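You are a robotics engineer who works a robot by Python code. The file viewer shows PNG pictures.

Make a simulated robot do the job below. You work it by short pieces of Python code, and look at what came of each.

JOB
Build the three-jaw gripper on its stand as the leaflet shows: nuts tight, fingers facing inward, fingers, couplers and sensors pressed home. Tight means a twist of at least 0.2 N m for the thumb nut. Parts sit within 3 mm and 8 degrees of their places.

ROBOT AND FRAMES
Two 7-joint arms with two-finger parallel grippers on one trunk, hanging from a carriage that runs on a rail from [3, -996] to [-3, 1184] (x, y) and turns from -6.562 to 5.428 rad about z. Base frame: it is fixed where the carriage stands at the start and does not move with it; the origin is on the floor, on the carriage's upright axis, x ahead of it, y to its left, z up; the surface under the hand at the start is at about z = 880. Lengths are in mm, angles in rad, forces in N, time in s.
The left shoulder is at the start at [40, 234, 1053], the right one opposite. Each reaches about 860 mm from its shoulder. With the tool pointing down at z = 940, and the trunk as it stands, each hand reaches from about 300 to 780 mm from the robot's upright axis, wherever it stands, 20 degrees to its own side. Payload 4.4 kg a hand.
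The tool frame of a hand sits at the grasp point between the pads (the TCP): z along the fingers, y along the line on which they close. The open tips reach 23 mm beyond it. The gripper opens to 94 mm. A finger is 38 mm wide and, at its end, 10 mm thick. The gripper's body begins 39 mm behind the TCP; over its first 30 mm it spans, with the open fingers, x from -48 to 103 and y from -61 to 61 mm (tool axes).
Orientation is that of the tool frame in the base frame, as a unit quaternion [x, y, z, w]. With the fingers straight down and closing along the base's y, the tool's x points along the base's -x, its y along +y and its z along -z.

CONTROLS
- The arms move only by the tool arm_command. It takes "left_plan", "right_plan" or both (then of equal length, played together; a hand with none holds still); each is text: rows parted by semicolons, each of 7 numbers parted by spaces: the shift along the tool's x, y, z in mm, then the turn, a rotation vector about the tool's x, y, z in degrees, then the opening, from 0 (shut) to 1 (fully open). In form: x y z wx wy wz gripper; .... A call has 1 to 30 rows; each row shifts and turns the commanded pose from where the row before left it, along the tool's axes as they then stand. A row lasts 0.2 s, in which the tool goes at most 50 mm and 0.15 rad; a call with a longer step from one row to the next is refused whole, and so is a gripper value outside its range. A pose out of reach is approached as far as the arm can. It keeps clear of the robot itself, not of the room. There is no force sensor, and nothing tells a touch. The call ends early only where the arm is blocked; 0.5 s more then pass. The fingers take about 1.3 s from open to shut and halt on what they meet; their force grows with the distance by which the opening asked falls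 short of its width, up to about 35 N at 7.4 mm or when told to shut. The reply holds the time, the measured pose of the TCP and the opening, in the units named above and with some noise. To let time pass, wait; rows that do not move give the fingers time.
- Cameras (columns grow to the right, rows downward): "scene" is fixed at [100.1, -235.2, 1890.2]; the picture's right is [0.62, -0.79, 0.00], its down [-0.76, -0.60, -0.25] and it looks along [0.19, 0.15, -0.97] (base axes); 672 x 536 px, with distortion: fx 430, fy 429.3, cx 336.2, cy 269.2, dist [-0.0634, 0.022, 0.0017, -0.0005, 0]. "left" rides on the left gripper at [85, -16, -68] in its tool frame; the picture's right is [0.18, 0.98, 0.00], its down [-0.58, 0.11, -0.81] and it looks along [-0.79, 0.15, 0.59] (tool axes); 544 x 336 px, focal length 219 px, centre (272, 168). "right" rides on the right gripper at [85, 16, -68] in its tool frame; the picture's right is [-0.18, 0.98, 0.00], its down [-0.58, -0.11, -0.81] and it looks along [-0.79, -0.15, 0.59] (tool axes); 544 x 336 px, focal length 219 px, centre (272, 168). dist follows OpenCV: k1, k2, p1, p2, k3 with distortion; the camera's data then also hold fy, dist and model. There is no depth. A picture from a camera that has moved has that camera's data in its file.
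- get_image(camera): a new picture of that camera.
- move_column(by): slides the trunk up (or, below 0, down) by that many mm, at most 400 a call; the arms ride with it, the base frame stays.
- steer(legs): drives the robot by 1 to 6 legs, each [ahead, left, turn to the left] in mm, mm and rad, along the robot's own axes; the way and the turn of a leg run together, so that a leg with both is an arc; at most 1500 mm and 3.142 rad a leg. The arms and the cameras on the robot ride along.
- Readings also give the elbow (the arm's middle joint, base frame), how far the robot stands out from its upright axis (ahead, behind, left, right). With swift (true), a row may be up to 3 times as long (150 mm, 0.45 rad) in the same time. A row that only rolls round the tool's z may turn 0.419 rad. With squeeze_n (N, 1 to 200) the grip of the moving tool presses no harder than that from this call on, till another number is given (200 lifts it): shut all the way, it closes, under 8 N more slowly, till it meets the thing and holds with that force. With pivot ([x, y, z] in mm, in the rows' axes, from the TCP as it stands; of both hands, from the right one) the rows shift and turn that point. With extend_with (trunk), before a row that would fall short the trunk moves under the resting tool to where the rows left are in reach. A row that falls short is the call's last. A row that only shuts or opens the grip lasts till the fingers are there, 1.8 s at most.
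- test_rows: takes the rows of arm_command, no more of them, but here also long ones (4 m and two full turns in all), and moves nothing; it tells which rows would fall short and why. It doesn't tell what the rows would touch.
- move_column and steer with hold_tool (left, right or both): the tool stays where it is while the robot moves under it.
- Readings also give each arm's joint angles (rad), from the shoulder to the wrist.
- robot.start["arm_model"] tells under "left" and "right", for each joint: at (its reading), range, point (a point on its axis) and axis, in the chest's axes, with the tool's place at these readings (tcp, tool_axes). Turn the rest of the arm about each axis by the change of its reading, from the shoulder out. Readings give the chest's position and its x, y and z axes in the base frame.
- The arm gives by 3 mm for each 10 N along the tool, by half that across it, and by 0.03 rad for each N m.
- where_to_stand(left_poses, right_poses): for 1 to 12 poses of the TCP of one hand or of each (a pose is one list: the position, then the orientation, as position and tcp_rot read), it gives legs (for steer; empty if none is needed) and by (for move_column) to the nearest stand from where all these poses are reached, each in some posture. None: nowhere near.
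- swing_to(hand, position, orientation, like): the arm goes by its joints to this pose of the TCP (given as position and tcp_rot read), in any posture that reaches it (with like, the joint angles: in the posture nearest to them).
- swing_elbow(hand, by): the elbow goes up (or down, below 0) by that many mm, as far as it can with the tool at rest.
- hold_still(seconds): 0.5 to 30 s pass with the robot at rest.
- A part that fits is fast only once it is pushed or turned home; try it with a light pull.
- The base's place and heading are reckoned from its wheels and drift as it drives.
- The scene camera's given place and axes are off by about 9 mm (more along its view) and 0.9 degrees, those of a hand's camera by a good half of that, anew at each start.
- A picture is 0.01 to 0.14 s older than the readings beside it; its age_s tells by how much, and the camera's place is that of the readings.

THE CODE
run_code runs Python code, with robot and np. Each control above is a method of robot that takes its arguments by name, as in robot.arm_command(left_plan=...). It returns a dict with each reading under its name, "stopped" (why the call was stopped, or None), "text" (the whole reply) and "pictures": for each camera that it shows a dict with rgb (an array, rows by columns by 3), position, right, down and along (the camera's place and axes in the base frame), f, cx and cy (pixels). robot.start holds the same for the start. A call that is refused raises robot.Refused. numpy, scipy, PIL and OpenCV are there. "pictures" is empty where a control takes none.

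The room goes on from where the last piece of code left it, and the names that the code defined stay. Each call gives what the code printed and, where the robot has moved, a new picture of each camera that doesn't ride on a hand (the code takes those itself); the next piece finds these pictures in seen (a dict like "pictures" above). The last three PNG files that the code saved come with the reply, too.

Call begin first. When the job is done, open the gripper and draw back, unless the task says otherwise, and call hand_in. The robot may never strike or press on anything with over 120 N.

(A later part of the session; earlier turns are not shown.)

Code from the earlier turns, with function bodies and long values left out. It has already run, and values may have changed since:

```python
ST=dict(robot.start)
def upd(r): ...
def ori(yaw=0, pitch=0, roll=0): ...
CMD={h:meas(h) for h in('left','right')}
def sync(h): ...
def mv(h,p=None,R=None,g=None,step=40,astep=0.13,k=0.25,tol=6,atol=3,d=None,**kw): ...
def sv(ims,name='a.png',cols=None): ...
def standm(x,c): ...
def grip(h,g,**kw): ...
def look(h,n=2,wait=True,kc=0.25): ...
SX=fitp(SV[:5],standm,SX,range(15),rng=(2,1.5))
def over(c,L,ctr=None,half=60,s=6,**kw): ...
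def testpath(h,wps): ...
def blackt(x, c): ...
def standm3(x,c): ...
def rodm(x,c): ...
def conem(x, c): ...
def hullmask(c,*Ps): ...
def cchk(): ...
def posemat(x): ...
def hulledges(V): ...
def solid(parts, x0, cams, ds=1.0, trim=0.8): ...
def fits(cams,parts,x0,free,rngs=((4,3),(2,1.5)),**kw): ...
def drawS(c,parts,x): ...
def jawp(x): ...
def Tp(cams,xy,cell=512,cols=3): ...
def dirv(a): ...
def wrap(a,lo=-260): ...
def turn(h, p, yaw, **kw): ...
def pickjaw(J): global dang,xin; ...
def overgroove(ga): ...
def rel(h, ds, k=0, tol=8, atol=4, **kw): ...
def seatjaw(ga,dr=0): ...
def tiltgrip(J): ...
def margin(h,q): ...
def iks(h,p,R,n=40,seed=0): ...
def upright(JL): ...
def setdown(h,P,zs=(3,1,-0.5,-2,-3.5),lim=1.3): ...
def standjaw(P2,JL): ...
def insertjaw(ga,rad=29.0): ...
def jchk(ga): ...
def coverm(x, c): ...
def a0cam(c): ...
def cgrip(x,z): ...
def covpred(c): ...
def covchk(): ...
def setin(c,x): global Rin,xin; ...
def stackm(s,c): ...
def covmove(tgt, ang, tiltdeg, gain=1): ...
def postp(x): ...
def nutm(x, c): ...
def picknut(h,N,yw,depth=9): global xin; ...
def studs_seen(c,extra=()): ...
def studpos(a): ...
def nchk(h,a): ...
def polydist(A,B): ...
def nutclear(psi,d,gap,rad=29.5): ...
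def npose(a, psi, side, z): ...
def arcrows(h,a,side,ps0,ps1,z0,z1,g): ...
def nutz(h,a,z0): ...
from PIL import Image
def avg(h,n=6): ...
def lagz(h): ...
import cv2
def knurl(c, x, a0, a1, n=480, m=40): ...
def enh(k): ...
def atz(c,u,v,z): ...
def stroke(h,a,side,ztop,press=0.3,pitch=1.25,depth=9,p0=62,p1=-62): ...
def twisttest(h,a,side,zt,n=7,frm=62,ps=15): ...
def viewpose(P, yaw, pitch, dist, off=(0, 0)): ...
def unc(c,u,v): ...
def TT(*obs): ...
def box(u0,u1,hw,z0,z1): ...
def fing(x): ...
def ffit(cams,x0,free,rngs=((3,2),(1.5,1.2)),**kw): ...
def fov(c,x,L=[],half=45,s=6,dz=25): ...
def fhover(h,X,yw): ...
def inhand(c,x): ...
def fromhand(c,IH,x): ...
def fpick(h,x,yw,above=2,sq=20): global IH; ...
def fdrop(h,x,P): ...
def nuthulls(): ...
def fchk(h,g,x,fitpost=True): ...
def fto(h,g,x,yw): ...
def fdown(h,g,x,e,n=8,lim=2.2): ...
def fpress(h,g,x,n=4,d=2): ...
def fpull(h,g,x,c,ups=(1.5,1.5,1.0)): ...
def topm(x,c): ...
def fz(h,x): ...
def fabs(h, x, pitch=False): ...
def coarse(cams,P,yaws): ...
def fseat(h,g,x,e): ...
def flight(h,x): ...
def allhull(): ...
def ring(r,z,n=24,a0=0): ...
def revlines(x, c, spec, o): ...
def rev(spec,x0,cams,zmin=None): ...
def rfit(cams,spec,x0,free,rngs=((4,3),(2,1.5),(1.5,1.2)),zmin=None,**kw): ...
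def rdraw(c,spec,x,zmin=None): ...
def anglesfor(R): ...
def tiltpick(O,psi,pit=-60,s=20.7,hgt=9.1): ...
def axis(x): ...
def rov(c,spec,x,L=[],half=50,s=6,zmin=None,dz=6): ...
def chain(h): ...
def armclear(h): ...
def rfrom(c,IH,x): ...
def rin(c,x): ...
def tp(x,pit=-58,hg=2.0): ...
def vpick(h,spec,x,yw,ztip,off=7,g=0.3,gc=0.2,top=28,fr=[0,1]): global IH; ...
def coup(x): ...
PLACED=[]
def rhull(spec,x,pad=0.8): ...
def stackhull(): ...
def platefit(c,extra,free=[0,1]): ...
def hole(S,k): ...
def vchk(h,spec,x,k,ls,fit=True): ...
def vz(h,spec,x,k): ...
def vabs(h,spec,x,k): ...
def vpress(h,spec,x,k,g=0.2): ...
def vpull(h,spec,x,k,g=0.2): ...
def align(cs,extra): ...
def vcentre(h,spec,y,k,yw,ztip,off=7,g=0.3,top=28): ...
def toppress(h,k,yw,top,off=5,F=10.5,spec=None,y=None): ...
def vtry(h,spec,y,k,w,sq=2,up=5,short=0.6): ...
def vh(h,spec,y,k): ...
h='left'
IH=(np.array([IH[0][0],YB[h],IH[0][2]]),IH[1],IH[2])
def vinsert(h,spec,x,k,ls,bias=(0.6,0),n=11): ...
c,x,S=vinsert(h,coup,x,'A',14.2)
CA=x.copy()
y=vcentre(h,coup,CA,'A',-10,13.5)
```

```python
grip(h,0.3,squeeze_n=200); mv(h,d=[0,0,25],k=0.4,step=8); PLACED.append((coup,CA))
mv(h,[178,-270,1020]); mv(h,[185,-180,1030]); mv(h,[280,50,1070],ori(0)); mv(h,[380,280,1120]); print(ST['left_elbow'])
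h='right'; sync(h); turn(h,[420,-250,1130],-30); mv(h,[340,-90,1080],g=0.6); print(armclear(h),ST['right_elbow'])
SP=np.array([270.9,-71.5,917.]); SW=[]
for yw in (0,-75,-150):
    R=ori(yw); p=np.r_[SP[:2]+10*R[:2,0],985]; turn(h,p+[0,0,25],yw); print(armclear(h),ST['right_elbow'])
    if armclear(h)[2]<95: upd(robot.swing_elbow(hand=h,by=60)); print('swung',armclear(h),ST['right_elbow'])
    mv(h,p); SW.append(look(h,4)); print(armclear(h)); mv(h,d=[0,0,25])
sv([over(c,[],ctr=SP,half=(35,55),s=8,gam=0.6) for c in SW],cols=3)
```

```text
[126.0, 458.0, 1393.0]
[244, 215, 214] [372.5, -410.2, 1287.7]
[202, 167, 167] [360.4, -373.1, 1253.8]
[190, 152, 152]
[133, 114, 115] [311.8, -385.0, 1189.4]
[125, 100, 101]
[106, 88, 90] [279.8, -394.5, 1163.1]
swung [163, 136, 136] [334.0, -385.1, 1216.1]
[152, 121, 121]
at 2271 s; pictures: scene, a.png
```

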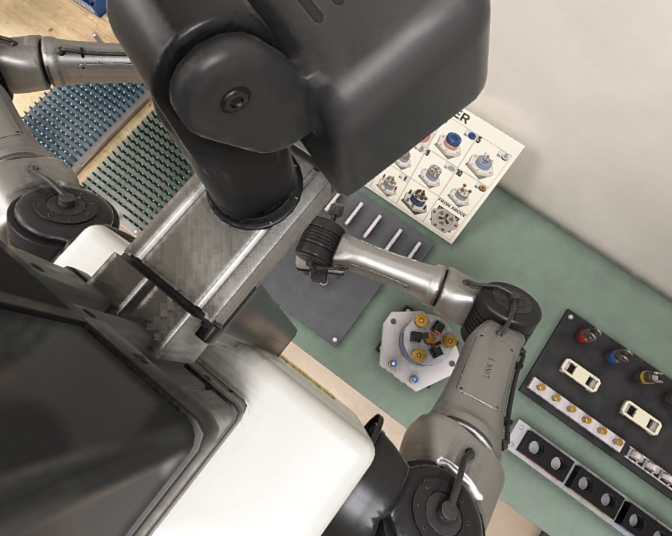

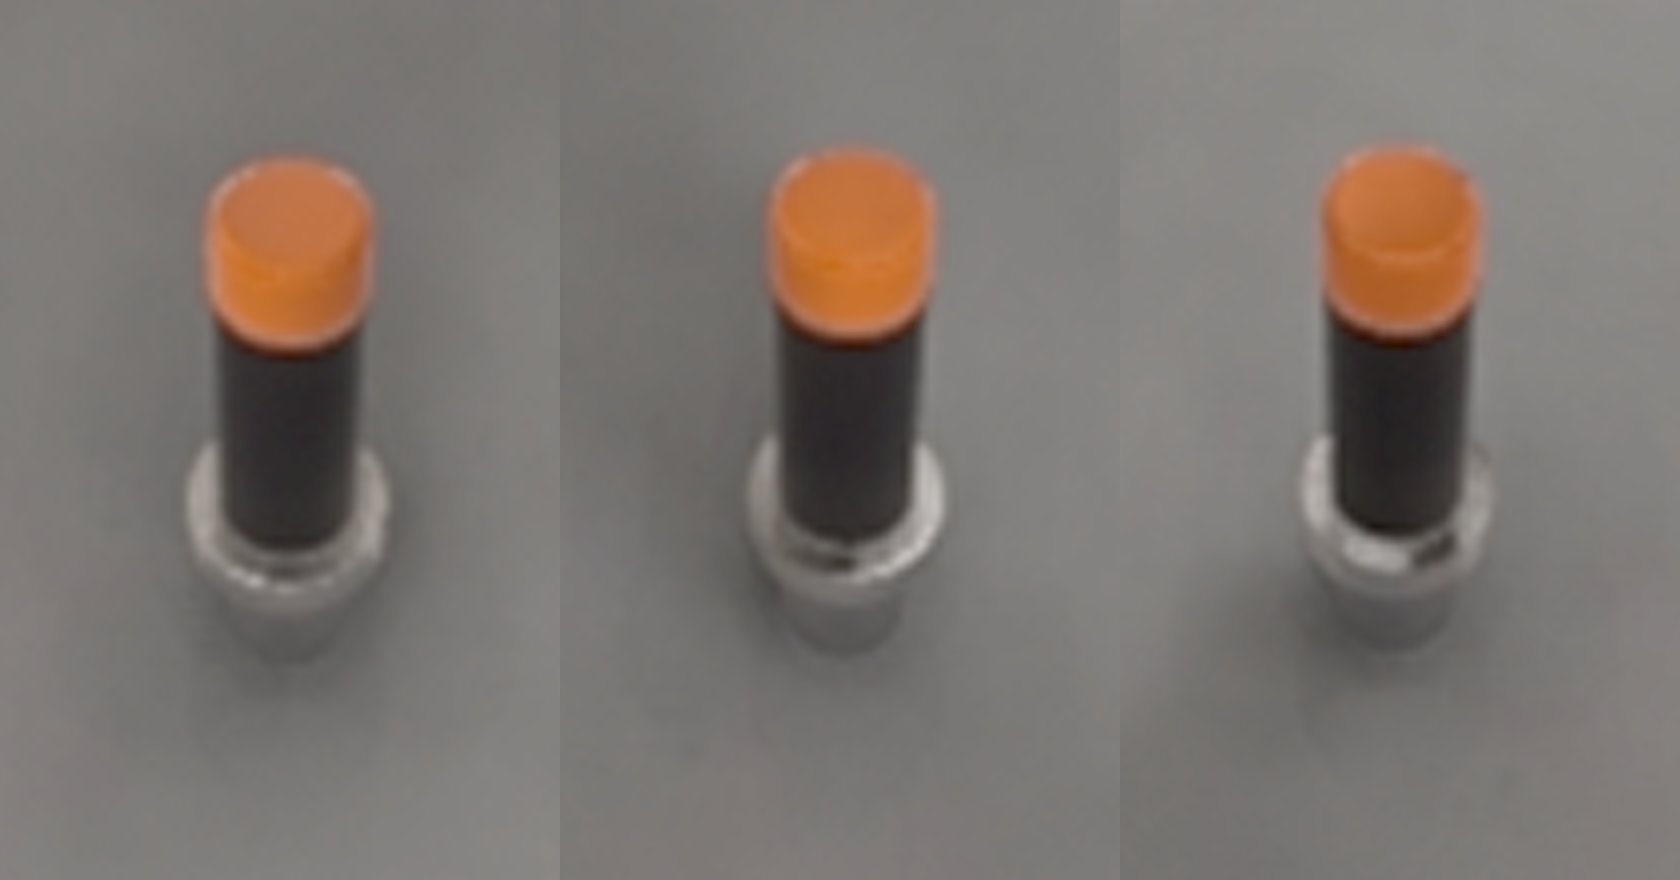

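```python
turn(h,[330,-140,1020],-60); print(armclear(h)); mv(h,[300,-140,1010],ori(-150)); mv(h,[330,-60,1010],ori(-150)); mv(h,[335,-75,985],ori(-150)); SW.append(look(h,4)); print(armclear(h)); mv(h,d=[0,0,25])
def sens(x):
    # origin: under side of the collar
    _,rs,ls,Rc,hc,rb,zb,rc,zc=x[6:15]
    return [('c',rs,-ls+1.2,0,1,0),('c',rs-1.1,-ls,-ls+1.3,1,0),('c',Rc,0,hc,1,1),('c',rb,hc,zb,1,0),('c',rc,zb,zc,1,1)]
x0=np.r_[270.9,-71.5,904.5,0,0,0,0,6,16,9.5,3,6.3,33.5,6.8,40.5]
x=rfit(SW,sens,x0,[0,1,2],rngs=((4,3),(2,1.5)),thr=2.5)
x=rfit(SW,sens,x,[0,1,2]+list(range(7,15)),rngs=((3,2),(2,1.5),(1.5,1.2)),thr=2.5); print(x,x[2]-x[8],x[2]+x[14]); S2=x.copy(); SD=x[6:].copy()
sv([over(c,rdraw(c,sens,x),ctr=SP,half=(30,55),s=7,gam=0.6) for c in SW],cols=4)
```

```text
[287, 222, 191]
[172, 137, 137]
[270.37 -71.91 904.88   0.     0.     0.     0.     5.88  15.49   8.83   4.89   6.01  33.64   6.31  41.33] 889.3984004683405 946.2116554166124
at 2280 s; pictures: scene, a.png
```

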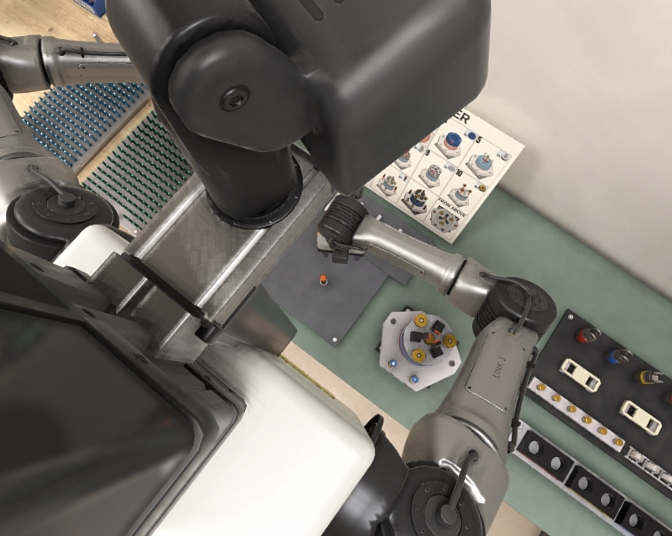

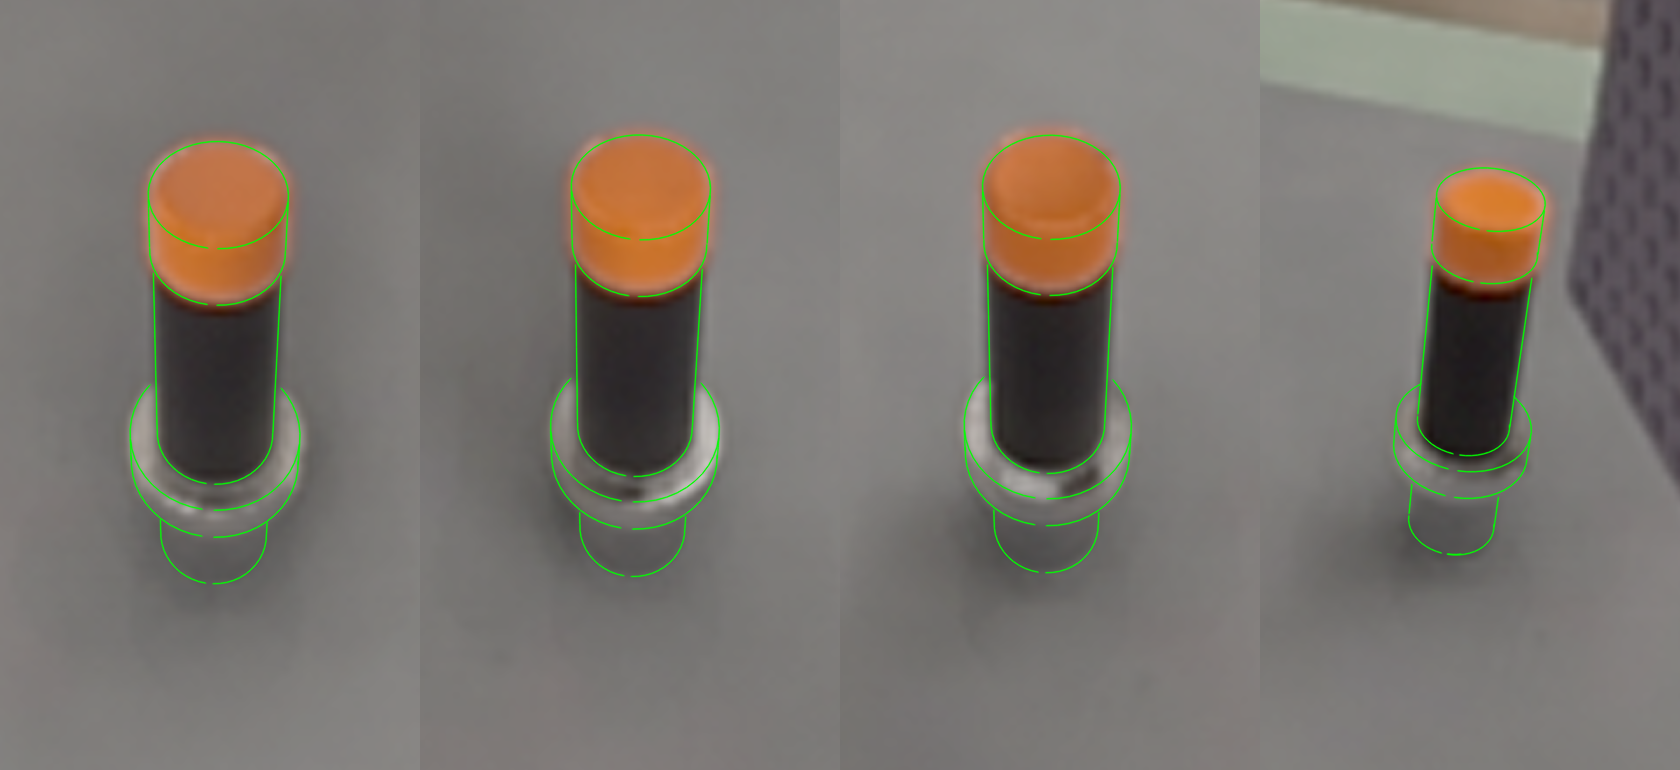

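```python
S2[2]=904.6; S2[8]=16.0; SD=S2[6:].copy(); HR=hole(SX,'R'); HL=hole(SX,'L')
for yw,mid in ((62,0),(-255,-170)):
    R=ori(yw); p=HR+8*R[:,0]+[0,0,45]
    print(yw,testpath(h,[([420,-250,1080],ori(-60)),([420,-440,1080],ori(mid)),([300,-480,1050],R),(p+[0,-15,40],R),(p,R),(p-[0,0,5],R),(p+[0,0,25],R)])[:150])
R=ori(-90); p=HL+8*R[:,0]+[0,0,45]; print(testpath(h,[([330,-130,1060],R),(p+[0,15,40],R),(p,R),(p+[0,0,25],R)])[:150])
turn(h,[275,-75,1020],-30); print(armclear(h))
if armclear(h)[2]<135: upd(robot.swing_elbow(hand=h,by=50)); print('swung',armclear(h),ST['right_elbow'])
x,ims=vpick(h,sens,S2.copy(),-30,22,off=8,g=0.28,gc=0.18,top=42); sv(ims)
```

```text
62 every row is in reach
-255 every row is in reach
every row is in reach
[276, 230, 221]
e [0.01 0.76] [238, 194, 189]
e [ 0.6  -0.59] ey -0.21 z 0.9811612616670118 [223, 178, 175]
gap 12.7 12.2
in hand [-8.95 -0.13 46.  ] 12.1
at 2294 s; pictures: scene, a.png
```

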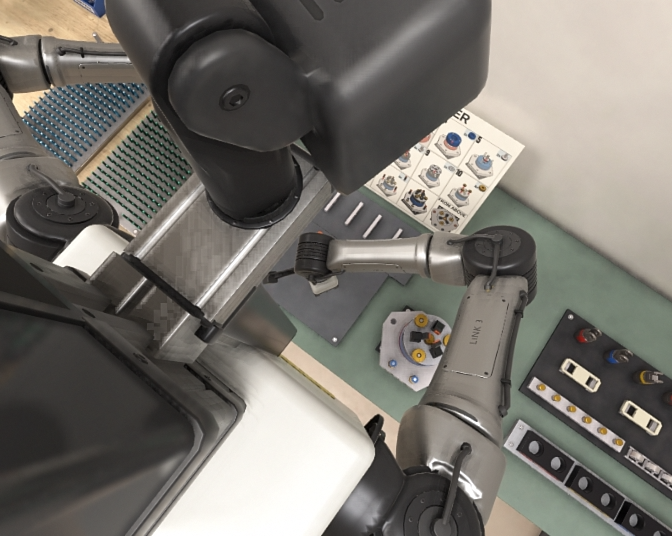

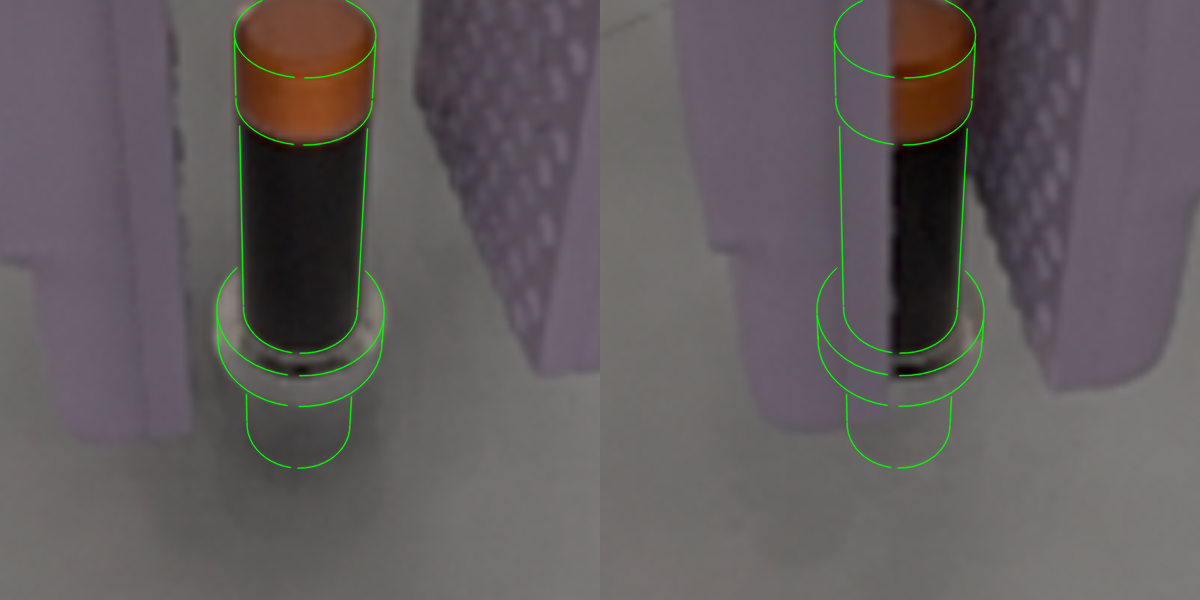

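```python
IH=(np.array([IH[0][0],0.05,IH[0][2]]),IH[1],IH[2])
R=ori(-255); p=HR-R@IH[0]
mv(h,d=[0,0,70],step=25); turn(h,[420,-200,1080],-80); print(armclear(h)); turn(h,[430,-450,1080],-180); print(armclear(h)); turn(h,[310,-490,1060],-255); print(armclear(h))
mv(h,p+[3,-15,50],R,step=25); mv(h,p+[0,0,16+9],R,step=10); print(armclear(h),ST['right_joint angles'])
c,x,e,im=vchk(h,sens,x,'R',16,fit=False); sv([im]); Image.fromarray(over(c,standm(platefit(c,rhull(sens,x)),c),ctr=[272,168],half=(272,168),s=2)).save('b.png')
```

```text
[351, 293, 244]
[422, 378, 243]
[447, 407, 210]
[410, 333, 126] [0.988, 1.087, -1.878, 2.194, -2.342, 1.122, 2.634]
end z 9.4 in [-8.95  0.05] err [1.11 0.25] tool [ 0.05 -1.14] S [-0.33 -0.74] res [ 0.63 -0.5   0.35] 12.1
at 2305 s; pictures: scene, a.png, b.png
```

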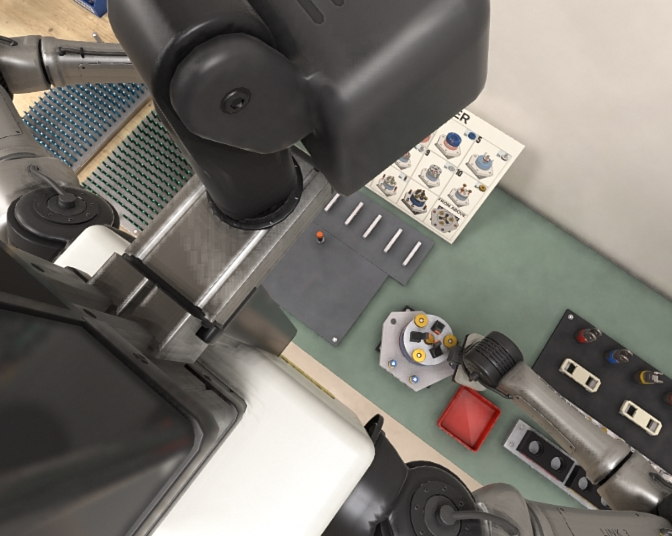

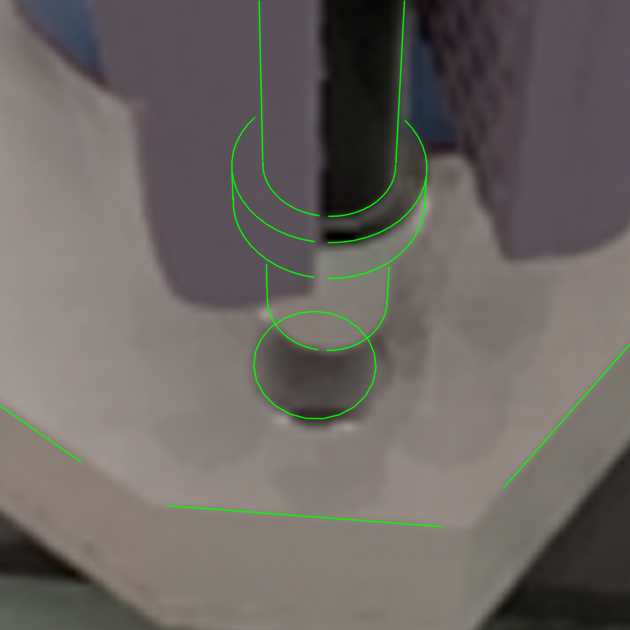

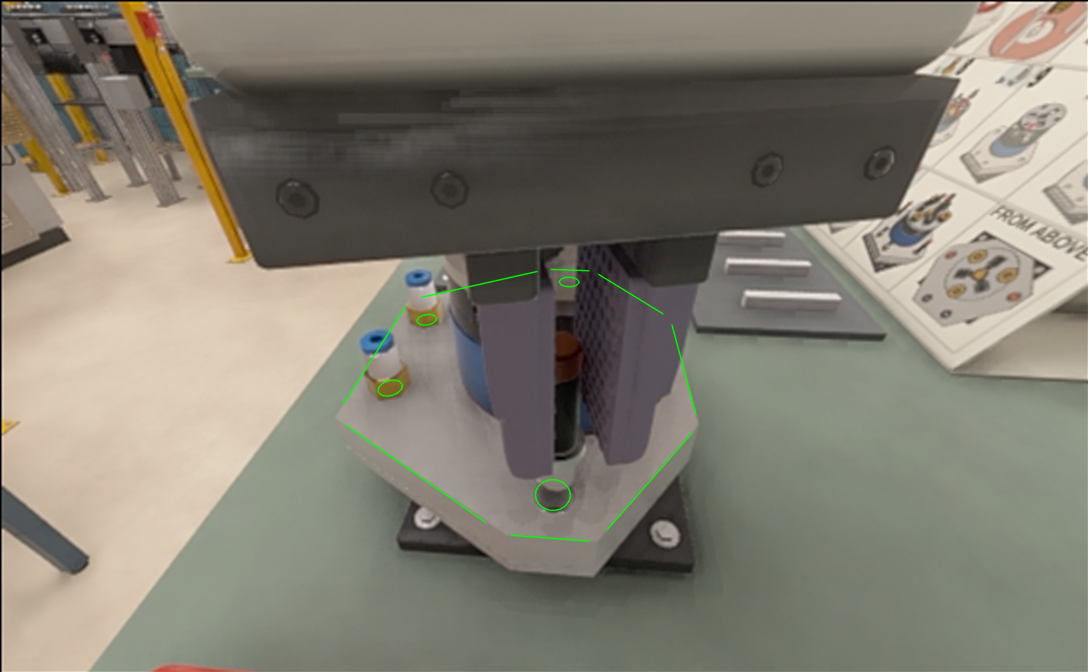

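```python
c,x,S=vinsert(h,sens,x,'R',16,bias=(0,0),n=12)
```

```text
end z 9.4 in [-8.95  0.05] err [1.08 0.15] tool [ 0.14 -1.08] S [-0.29 -0.71] res [ 0.63 -0.56  0.37] 12.1
end z 3.0 in [-8.95  0.05] err [0.57 0.74] tool [-0.57 -0.74] S [-0.63 -0.43] res [0.62 0.47 0.84] 12.1
end z 3.1 in [-8.95  0.05] err [ 0.26 -0.82] tool [ 0.86 -0.04] S [-0.29 -0.2 ] res [ 1.15 -0.29  0.97] 12.1
cmd 16.1 meas 17.03 rel 16.79 err [ 0.3  -0.51] res [ 1.16 -0.06  0.91] 12.1
cmd 14.1 meas 15.07 rel 14.68 err [-0.46  0.25] res [0.29 0.35 0.94] 12.1
cmd 12.1 meas 13.14 rel 13.15 err [0.01 0.04] res [ 0.45 -0.01  1.02] 12.1
cmd 10.1 meas 11.35 rel 11.09 err [-0.02  0.18] res [0.54 0.05 1.24] 12.1
cmd 8.1 meas 8.74 rel 8.67 err [0.16 0.29] res [0.87 0.5  0.63] 12.1
cmd 6.1 meas 6.77 rel 6.64 err [0.29 0.5 ] res [0.96 0.79 0.68] 12.1
cmd 4.1 meas 4.85 rel 4.47 err [0.31 0.38] res [0.7  0.28 0.74] 12.1
cmd 2.1 meas 3.37 rel 3.08 err [0.37 0.27] res [1.24 0.33 1.25] 12.1
cmd 0.1 meas 2.59 rel 1.48 err [0.38 0.28] res [1.06 0.3  2.47] 12.1
cmd -1.9 meas 0.36 rel -0.34 err [ 0.59 -0.05] res [ 1.79 -0.1   2.22] 12.1
cmd -3.9 meas 0.27 rel -0.27 err [ 0.69 -0.07] res [ 1.58 -0.26  4.14] 12.1
at 2319 s; pictures: scene, a.png
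```

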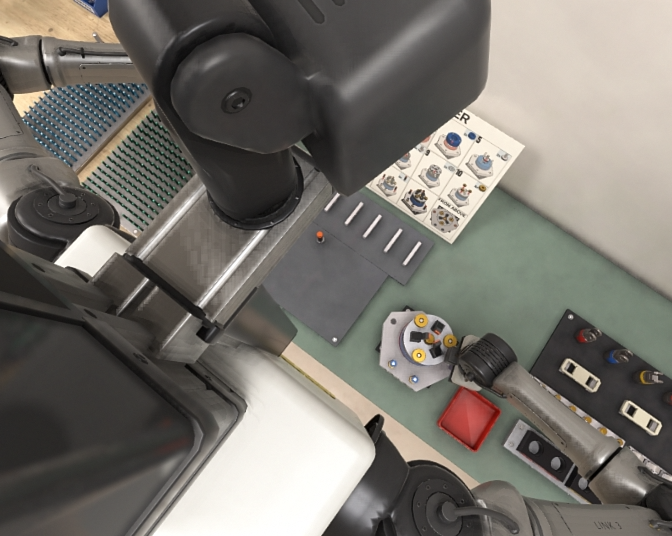

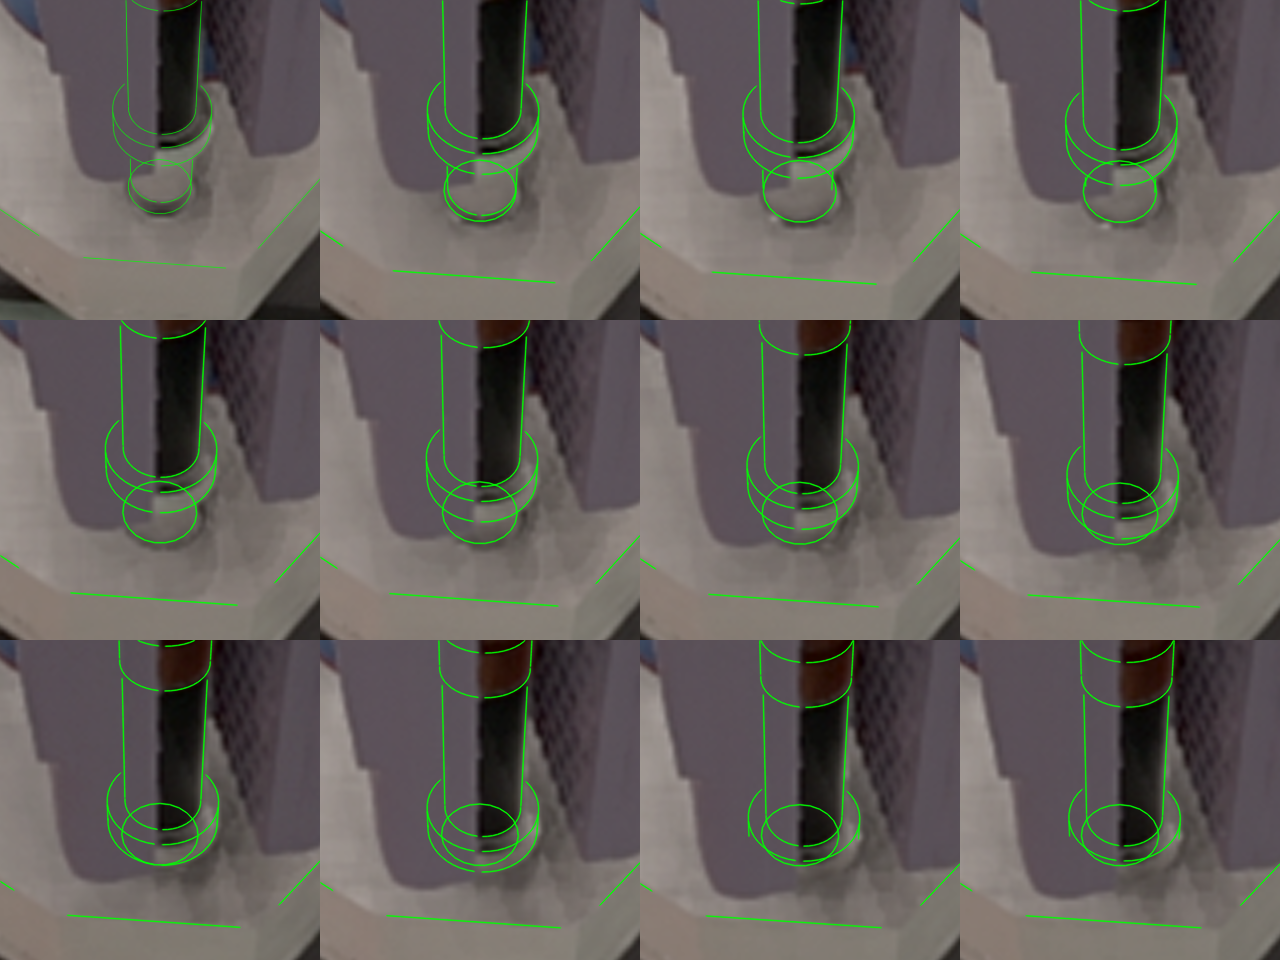

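```python
mv(h,d=[0,0,2.6],k=0); grip(h,0.175); mv(h,d=[0,0,1],k=0); grip(h,0.28); SR=x.copy(); SR[:3]=hole(SX,'R'); SR[4:6]=0
im=toppress(h,'R',-255,41.3,off=7,spec=sens,y=SR,F=9.5)
def vtry(h,spec,y,k,w,sq=200,up=5,short=0.6,dz=22):
    grip(h,(w+4)/94); c0=look(h,3); print('gap',grip(h,(w-short)/94,squeeze_n=sq)); upd(robot.hold_still(seconds=1)); c1=look(h,3); mv(h,d=[0,0,up],k=0,step=1); c2=look(h,3); ims=[]
    for c in (c0,c1,c2):
        S=platefit(c,rhull(spec,y,2),[0,1,2]); y0=y.copy(); y0[:3]=hole(S,k); y0[4:6]=0; print('tcp over plate %.1f'%(c['tcp'][2]-S[2]),c['gap'],c['tcp']-CMD[h][0] if c is c2 else '')
        ims.append(over(c,rdraw(c,spec,y0,S[2]-.1)+standm(S,c)[4:],ctr=y0[:3]+[0,0,dz],half=(45,55),s=6))
    sv(ims)
grip(h,0.28); y=vcentre(h,sens,SR,'R',-255,22,off=8,g=0.28,top=42); vtry(h,sens,y,'R',12.9)
```

```text
tips over plate: cmd 43.5 rel 44.21 hole in tool [-6.96  0.64] res [ 0.82 -0.5   0.6 ]
tips over plate: cmd 41.5 rel 42.32 hole in tool [-7.01  0.64] res [ 0.32 -0.18  1.2 ]
tips over plate: cmd 39.5 rel 41.27 hole in tool [-7.08  0.78] res [ 0.12 -0.09  1.66]
tips over plate: cmd 37.5 rel 41.41 hole in tool [-7.1   0.81] res [ 0.59 -0.13  4.27]
tips over plate: cmd 35.5 rel 41.38 hole in tool [-7.11  0.9 ] res [ 0.53 -0.03  6.11]
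tips over plate: cmd 33.5 rel 41.39 hole in tool [-7.1   0.96] res [0.51 0.14 8.02]
tips over plate: cmd 31.5 rel 41.38 hole in tool [-7.07  1.06] res [ 0.52  0.16 10.03]
in tool [-8.83  0.53 46.13] [ 1.38 -0.57]
in tool [-8.77  0.46 46.11] [ 1.51 -0.63]
in tool [-8.9  -0.11 45.76] [ 0.76 -0.59]
gap 23.7
tcp over plate 45.3 17.0 
tcp over plate 45.1 12.8 
tcp over plate 49.0 13.0 [ 0.66 -0.12 -0.02]
at 2344 s; pictures: scene, a.png
```

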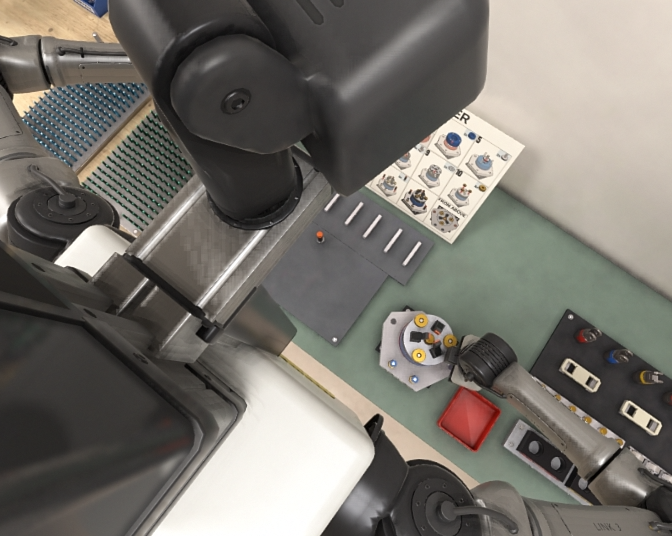

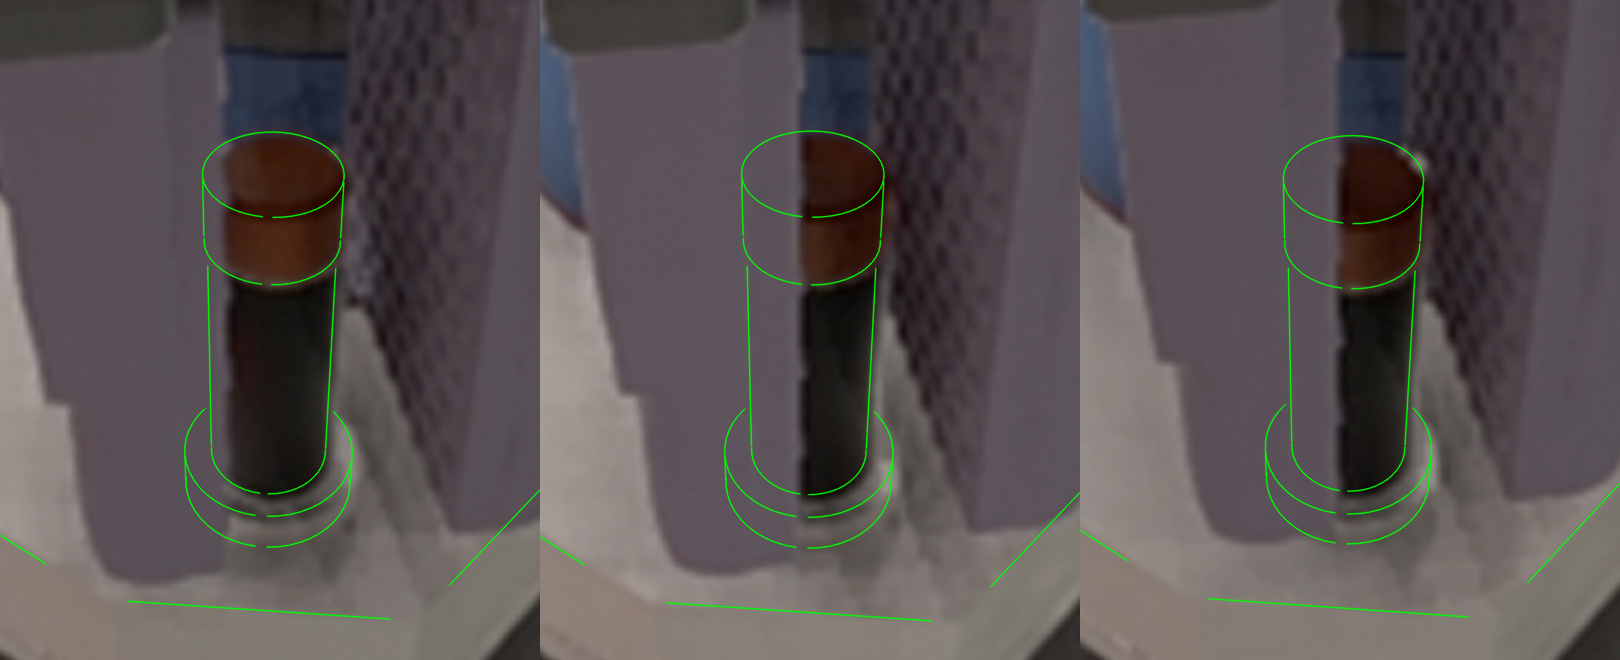

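```python
grip(h,0.28); mv(h,d=[0,0,28],k=0.4,step=8); PLACED.append((sens,SR))
mv(h,[300,-470,1040]); mv(h,[420,-480,1090]); turn(h,[430,-400,1110],-170); turn(h,[420,-200,1110],-80); turn(h,[360,-20,1060],-30); print(armclear(h),ST['right_elbow'])
if armclear(h)[2]<150: upd(robot.swing_elbow(hand=h,by=50)); print('swung',armclear(h),ST['right_elbow'])
mv(h,[343,2,990],ori(-30)); c1=look(h,3); mv(h,[350,-8,990],ori(25)); c2=look(h,3); print(armclear(h))
x=rfit([c1,c2],sens,np.r_[350.1,-1.8,904.6,0,0,0,SD],[0,1],thr=2.5); print(x[:3]); sv([rov(c,sens,x,dz=15) for c in (c1,c2)])
```

```text
[302, 282, 281] [392.9, -318.7, 1351.2]
[269, 249, 249]
[349.4   -1.49 904.6 ]
at 2360 s; pictures: scene, a.png
```

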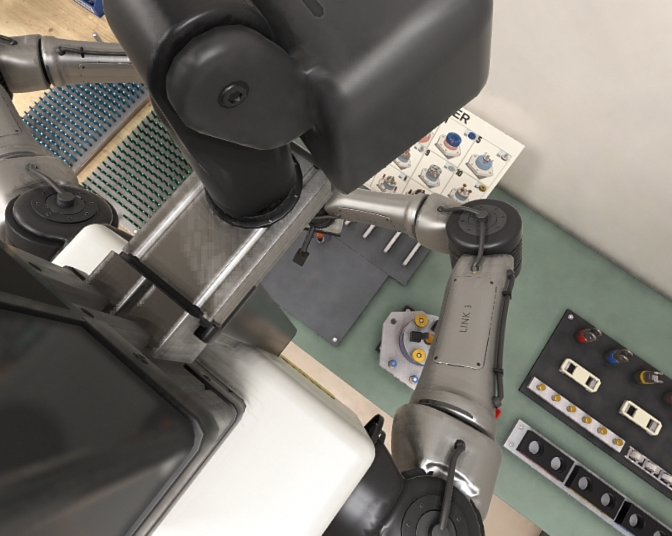

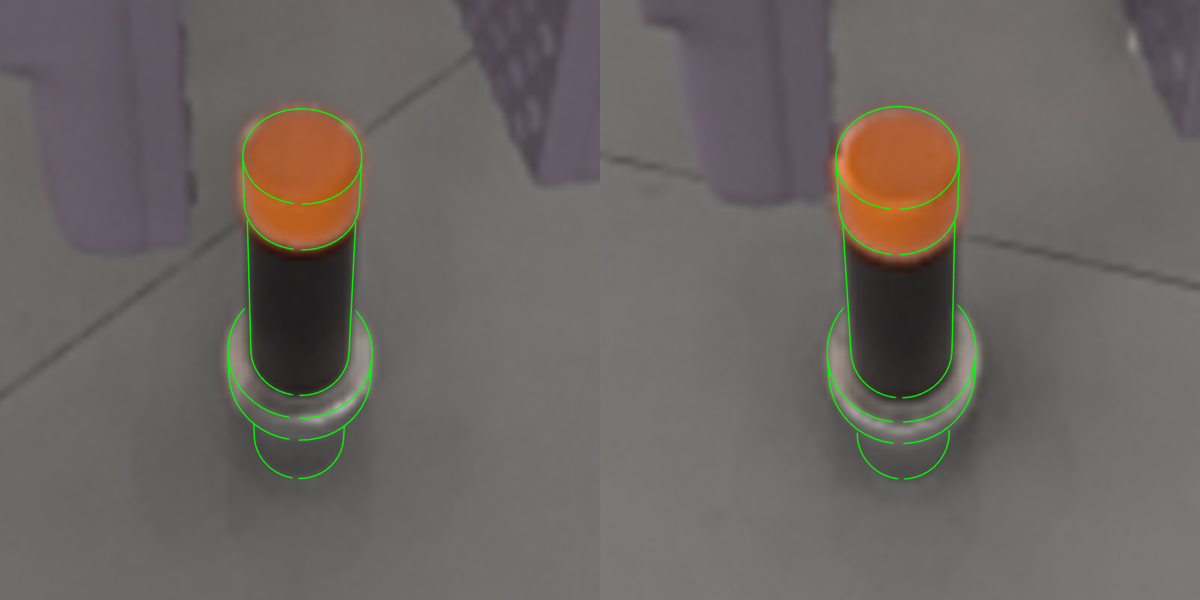

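```python
x,ims=vpick(h,sens,x,0,22,off=8,g=0.28,gc=0.18,top=42); IH=(np.array([IH[0][0],0.05,IH[0][2]]),IH[1],IH[2])
R=ori(-105); p=HL-R@IH[0]
mv(h,d=[0,0,70],step=25); turn(h,[330,-130,1060],-105); print(armclear(h),ST['right_elbow'])
mv(h,p+[4,25,50],R,step=25); print(armclear(h))
if armclear(h)[2]<125: upd(robot.swing_elbow(hand=h,by=50)); print('swung',armclear(h),ST['right_elbow'])
mv(h,p+[0,0,16+9],R,step=10); print(armclear(h),ST['right_joint angles'])
c,x,e,im=vchk(h,sens,x,'L',16,fit=False); sv([ims[0],ims[1],im[:600,:600]]); Image.fromarray(over(c,standm(platefit(c,rhull(sens,x)),c),ctr=[272,168],half=(272,168),s=2)).save('b.png')
```

```text
e [0.21 0.04] [246, 230, 231]
e [ 0.26 -0.35] ey -0.35 z -0.001888356518065848 [229, 214, 216]
gap 12.8 11.9
in hand [-8.47  0.06 44.99] 11.8
[257, 207, 198] [369.0, -448.4, 1290.9]
[292, 205, 151]
[296, 200, 120] [1.066, 0.576, -1.974, 2.138, -2.327, 1.293, 0.445]
end z 9.6 in [-8.47  0.05] err [-0.03  0.65] tool [ 0.62 -0.2 ] S [ 0.11 -0.97] res [0.02 0.04 0.54] 11.8
at 2377 s; pictures: scene, a.png, b.png
```

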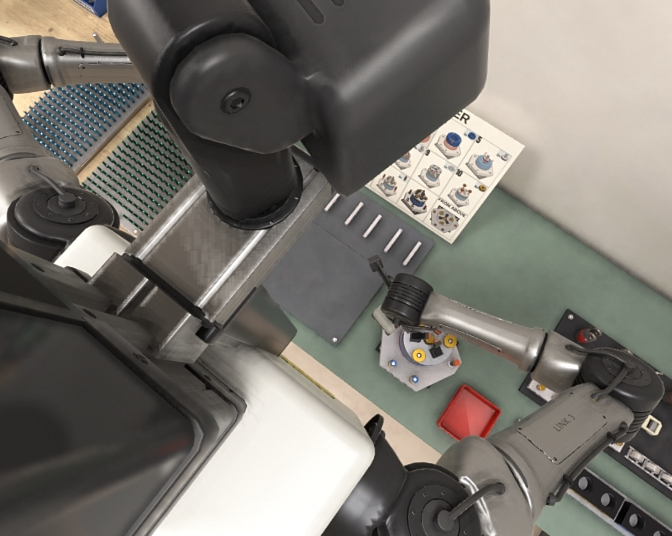

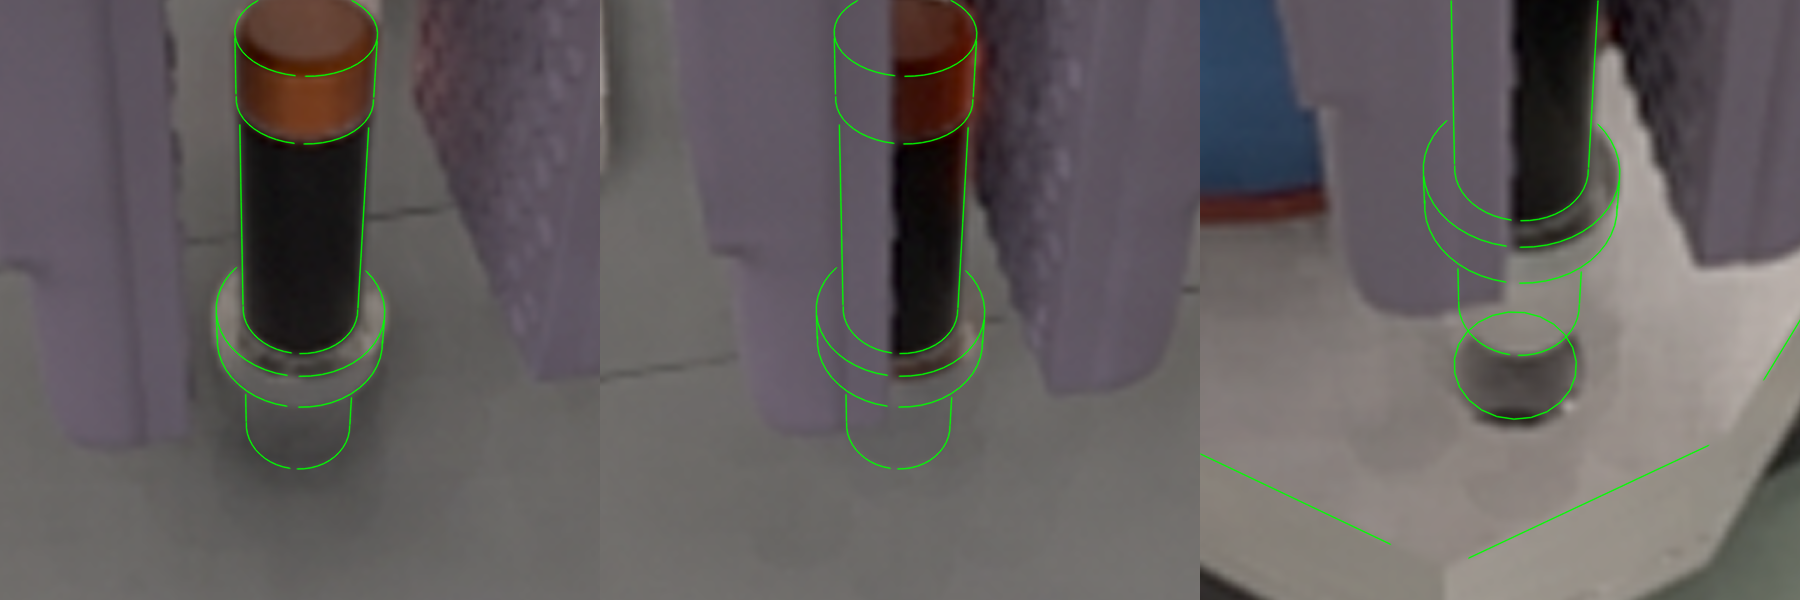

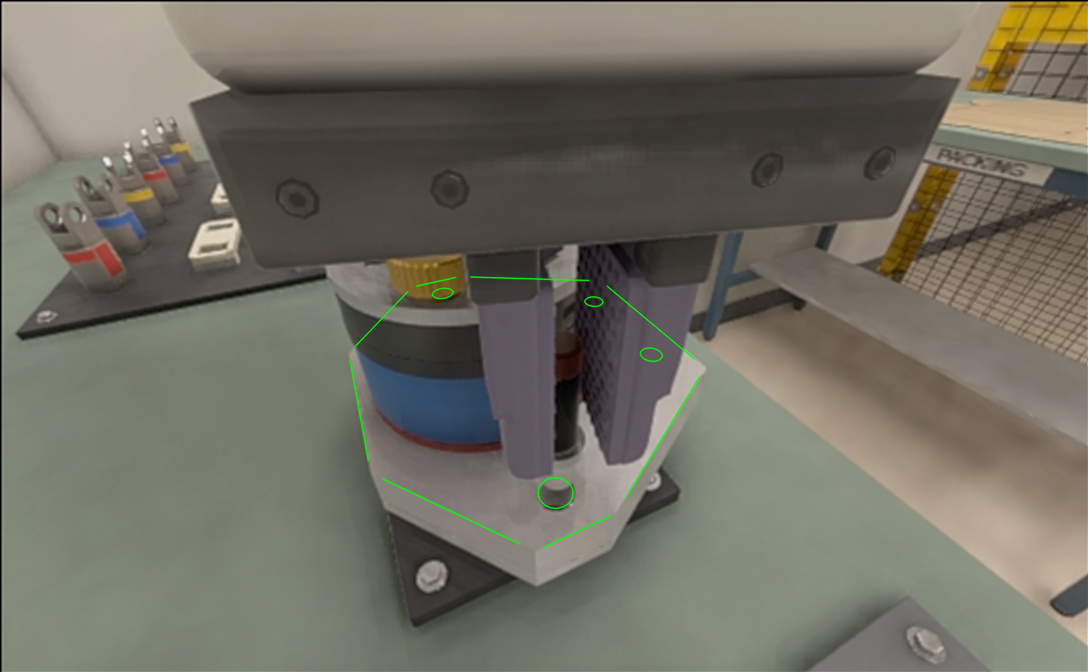

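```python
c,x,S=vinsert(h,sens,x,'L',16,bias=(0,0),n=12); print(armclear(h))
```

```text
end z 9.7 in [-8.47  0.05] err [0.04 0.76] tool [ 0.74 -0.16] S [ 0.21 -1.01] res [0.19 0.1  0.67] 11.8
end z 2.1 in [-8.47  0.05] err [0.46 0.2 ] tool [0.31 0.39] S [-0.43 -0.78] res [0.01 0.41 0.24] 11.8
cmd 15.8 meas 16.36 rel 15.45 err [0.39 0.04] res [0.87 0.63 0.52] 11.8
cmd 13.8 meas 13.87 rel 13.85 err [ 0.46 -0.  ] res [0.85 1.1  0.04] 11.8
cmd 11.8 meas 12.17 rel 11.77 err [0.43 0.04] res [0.71 0.67 0.33] 11.8
cmd 9.8 meas 10.47 rel 9.74 err [0.45 0.08] res [0.52 1.01 0.64] 11.8
cmd 7.8 meas 7.96 rel 7.59 err [0.37 0.08] res [0.54 0.73 0.12] 11.8
cmd 5.8 meas 6.32 rel 6.13 err [0.53 0.06] res [0.82 0.52 0.48] 11.8
cmd 3.8 meas 4.53 rel 4.00 err [0.49 0.07] res [0.86 0.57 0.7 ] 11.8
cmd 1.8 meas 2.36 rel 1.90 err [0.48 0.07] res [0.2  0.49 0.52] 11.8
cmd -0.2 meas 0.62 rel 0.13 err [ 0.08 -0.47] res [0.36 0.21 0.81] 11.8
cmd -2.2 meas -0.33 rel -1.27 err [ 0.42 -0.32] res [1.35 1.24 1.83] 11.8
cmd -4.2 meas -0.30 rel -1.27 err [ 0.41 -0.34] res [1.41 1.16 3.87] 11.8
[284, 185, 98]
at 2391 s; pictures: scene, a.png
```

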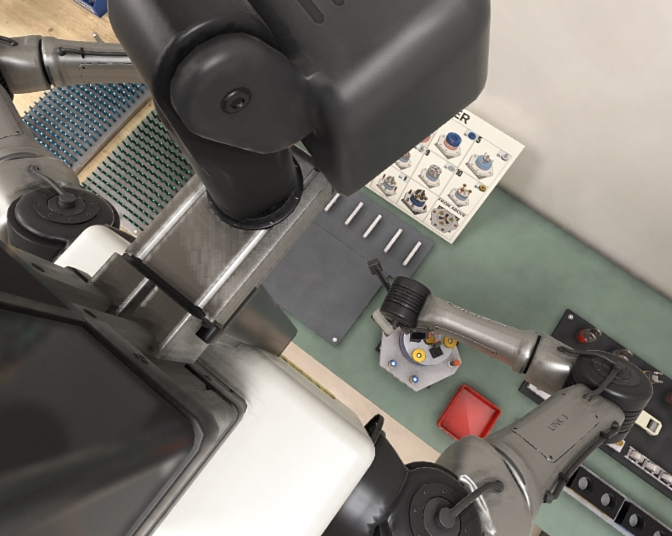

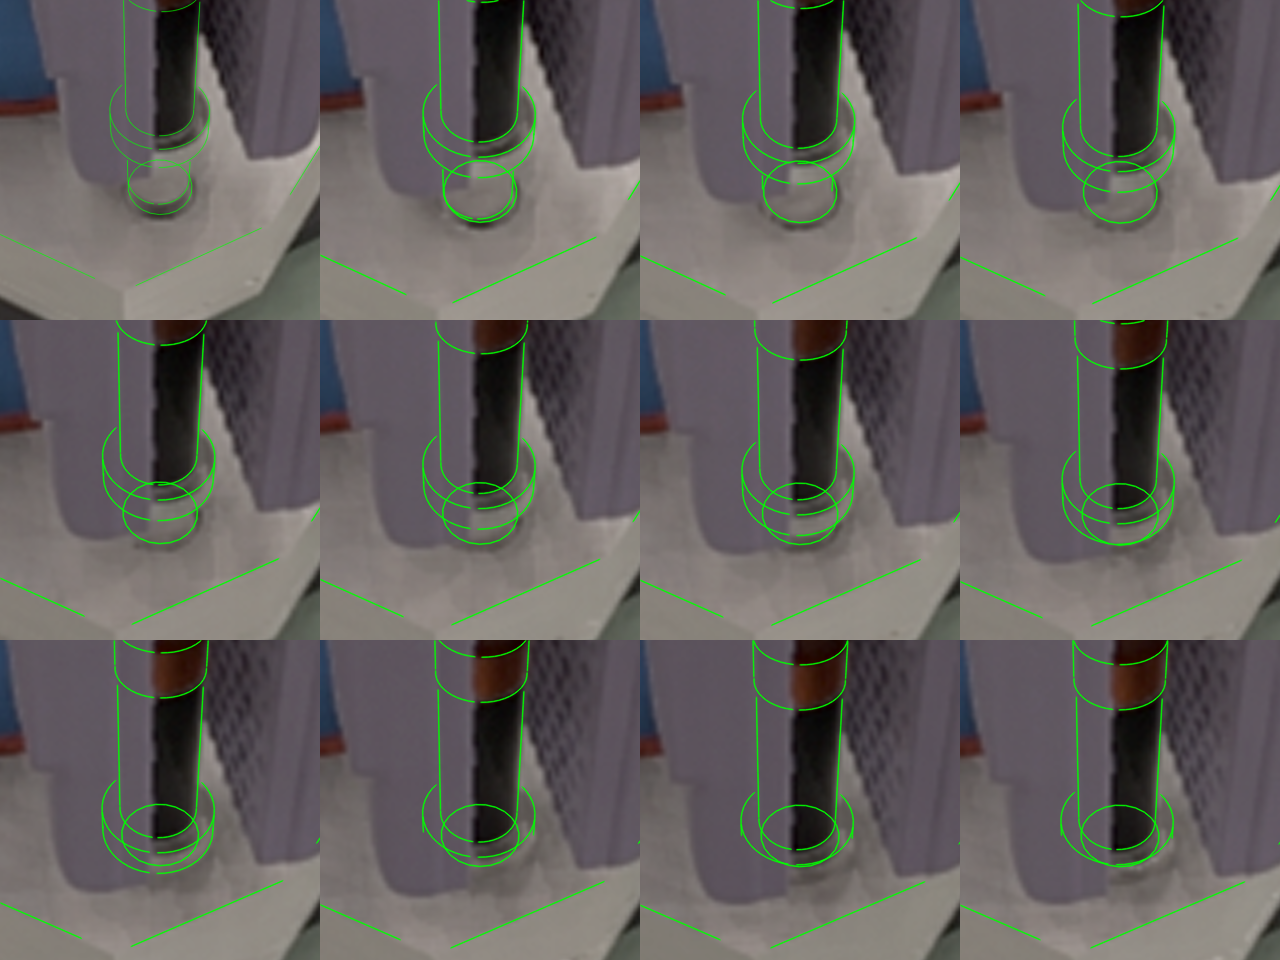

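```python
mv(h,d=[0,0,2.8],k=0); grip(h,0.175); mv(h,d=[0,0,1],k=0); grip(h,0.28); SL=x.copy(); SL[:3]=hole(SX,'L'); SL[4:6]=0
im=toppress(h,'L',-105,41.3,off=7,spec=sens,y=SL,F=9.5); print(armclear(h))
grip(h,0.28); y=vcentre(h,sens,SL,'L',-105,22,off=8,g=0.28,top=42); print(armclear(h)); vtry(h,sens,y,'L',12.9)
```

```text
tips over plate: cmd 43.4 rel 43.41 hole in tool [-8.32 -0.21] res [-0.3   0.95  0.3 ]
tips over plate: cmd 41.4 rel 41.33 hole in tool [-8.31 -0.15] res [-0.09  0.73  0.54]
tips over plate: cmd 39.4 rel 40.96 hole in tool [-8.36 -0.28] res [0.11 0.96 2.32]
tips over plate: cmd 37.4 rel 40.98 hole in tool [-8.36 -0.36] res [0.49 1.14 4.43]
tips over plate: cmd 35.4 rel 40.87 hole in tool [-8.34 -0.42] res [0.48 1.33 6.46]
tips over plate: cmd 33.4 rel 40.87 hole in tool [-8.34 -0.37] res [0.69 1.19 8.37]
tips over plate: cmd 31.4 rel 40.82 hole in tool [-8.29 -0.39] res [ 0.39  0.71 10.58]
[298, 201, 122]
in tool [-9.27  0.7  45.64] [0.39 0.69]
in tool [-8.89 -0.26 45.95] [0.2  0.66]
in tool [-8.92 -0.16 45.92] [0.24 0.61]
[285, 186, 98]
gap 13.0
tcp over plate 44.7 16.9 
tcp over plate 44.5 13.0 
tcp over plate 49.1 13.0 [ 0.48  0.11 -0.66]
at 2415 s; pictures: scene, a.png
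```

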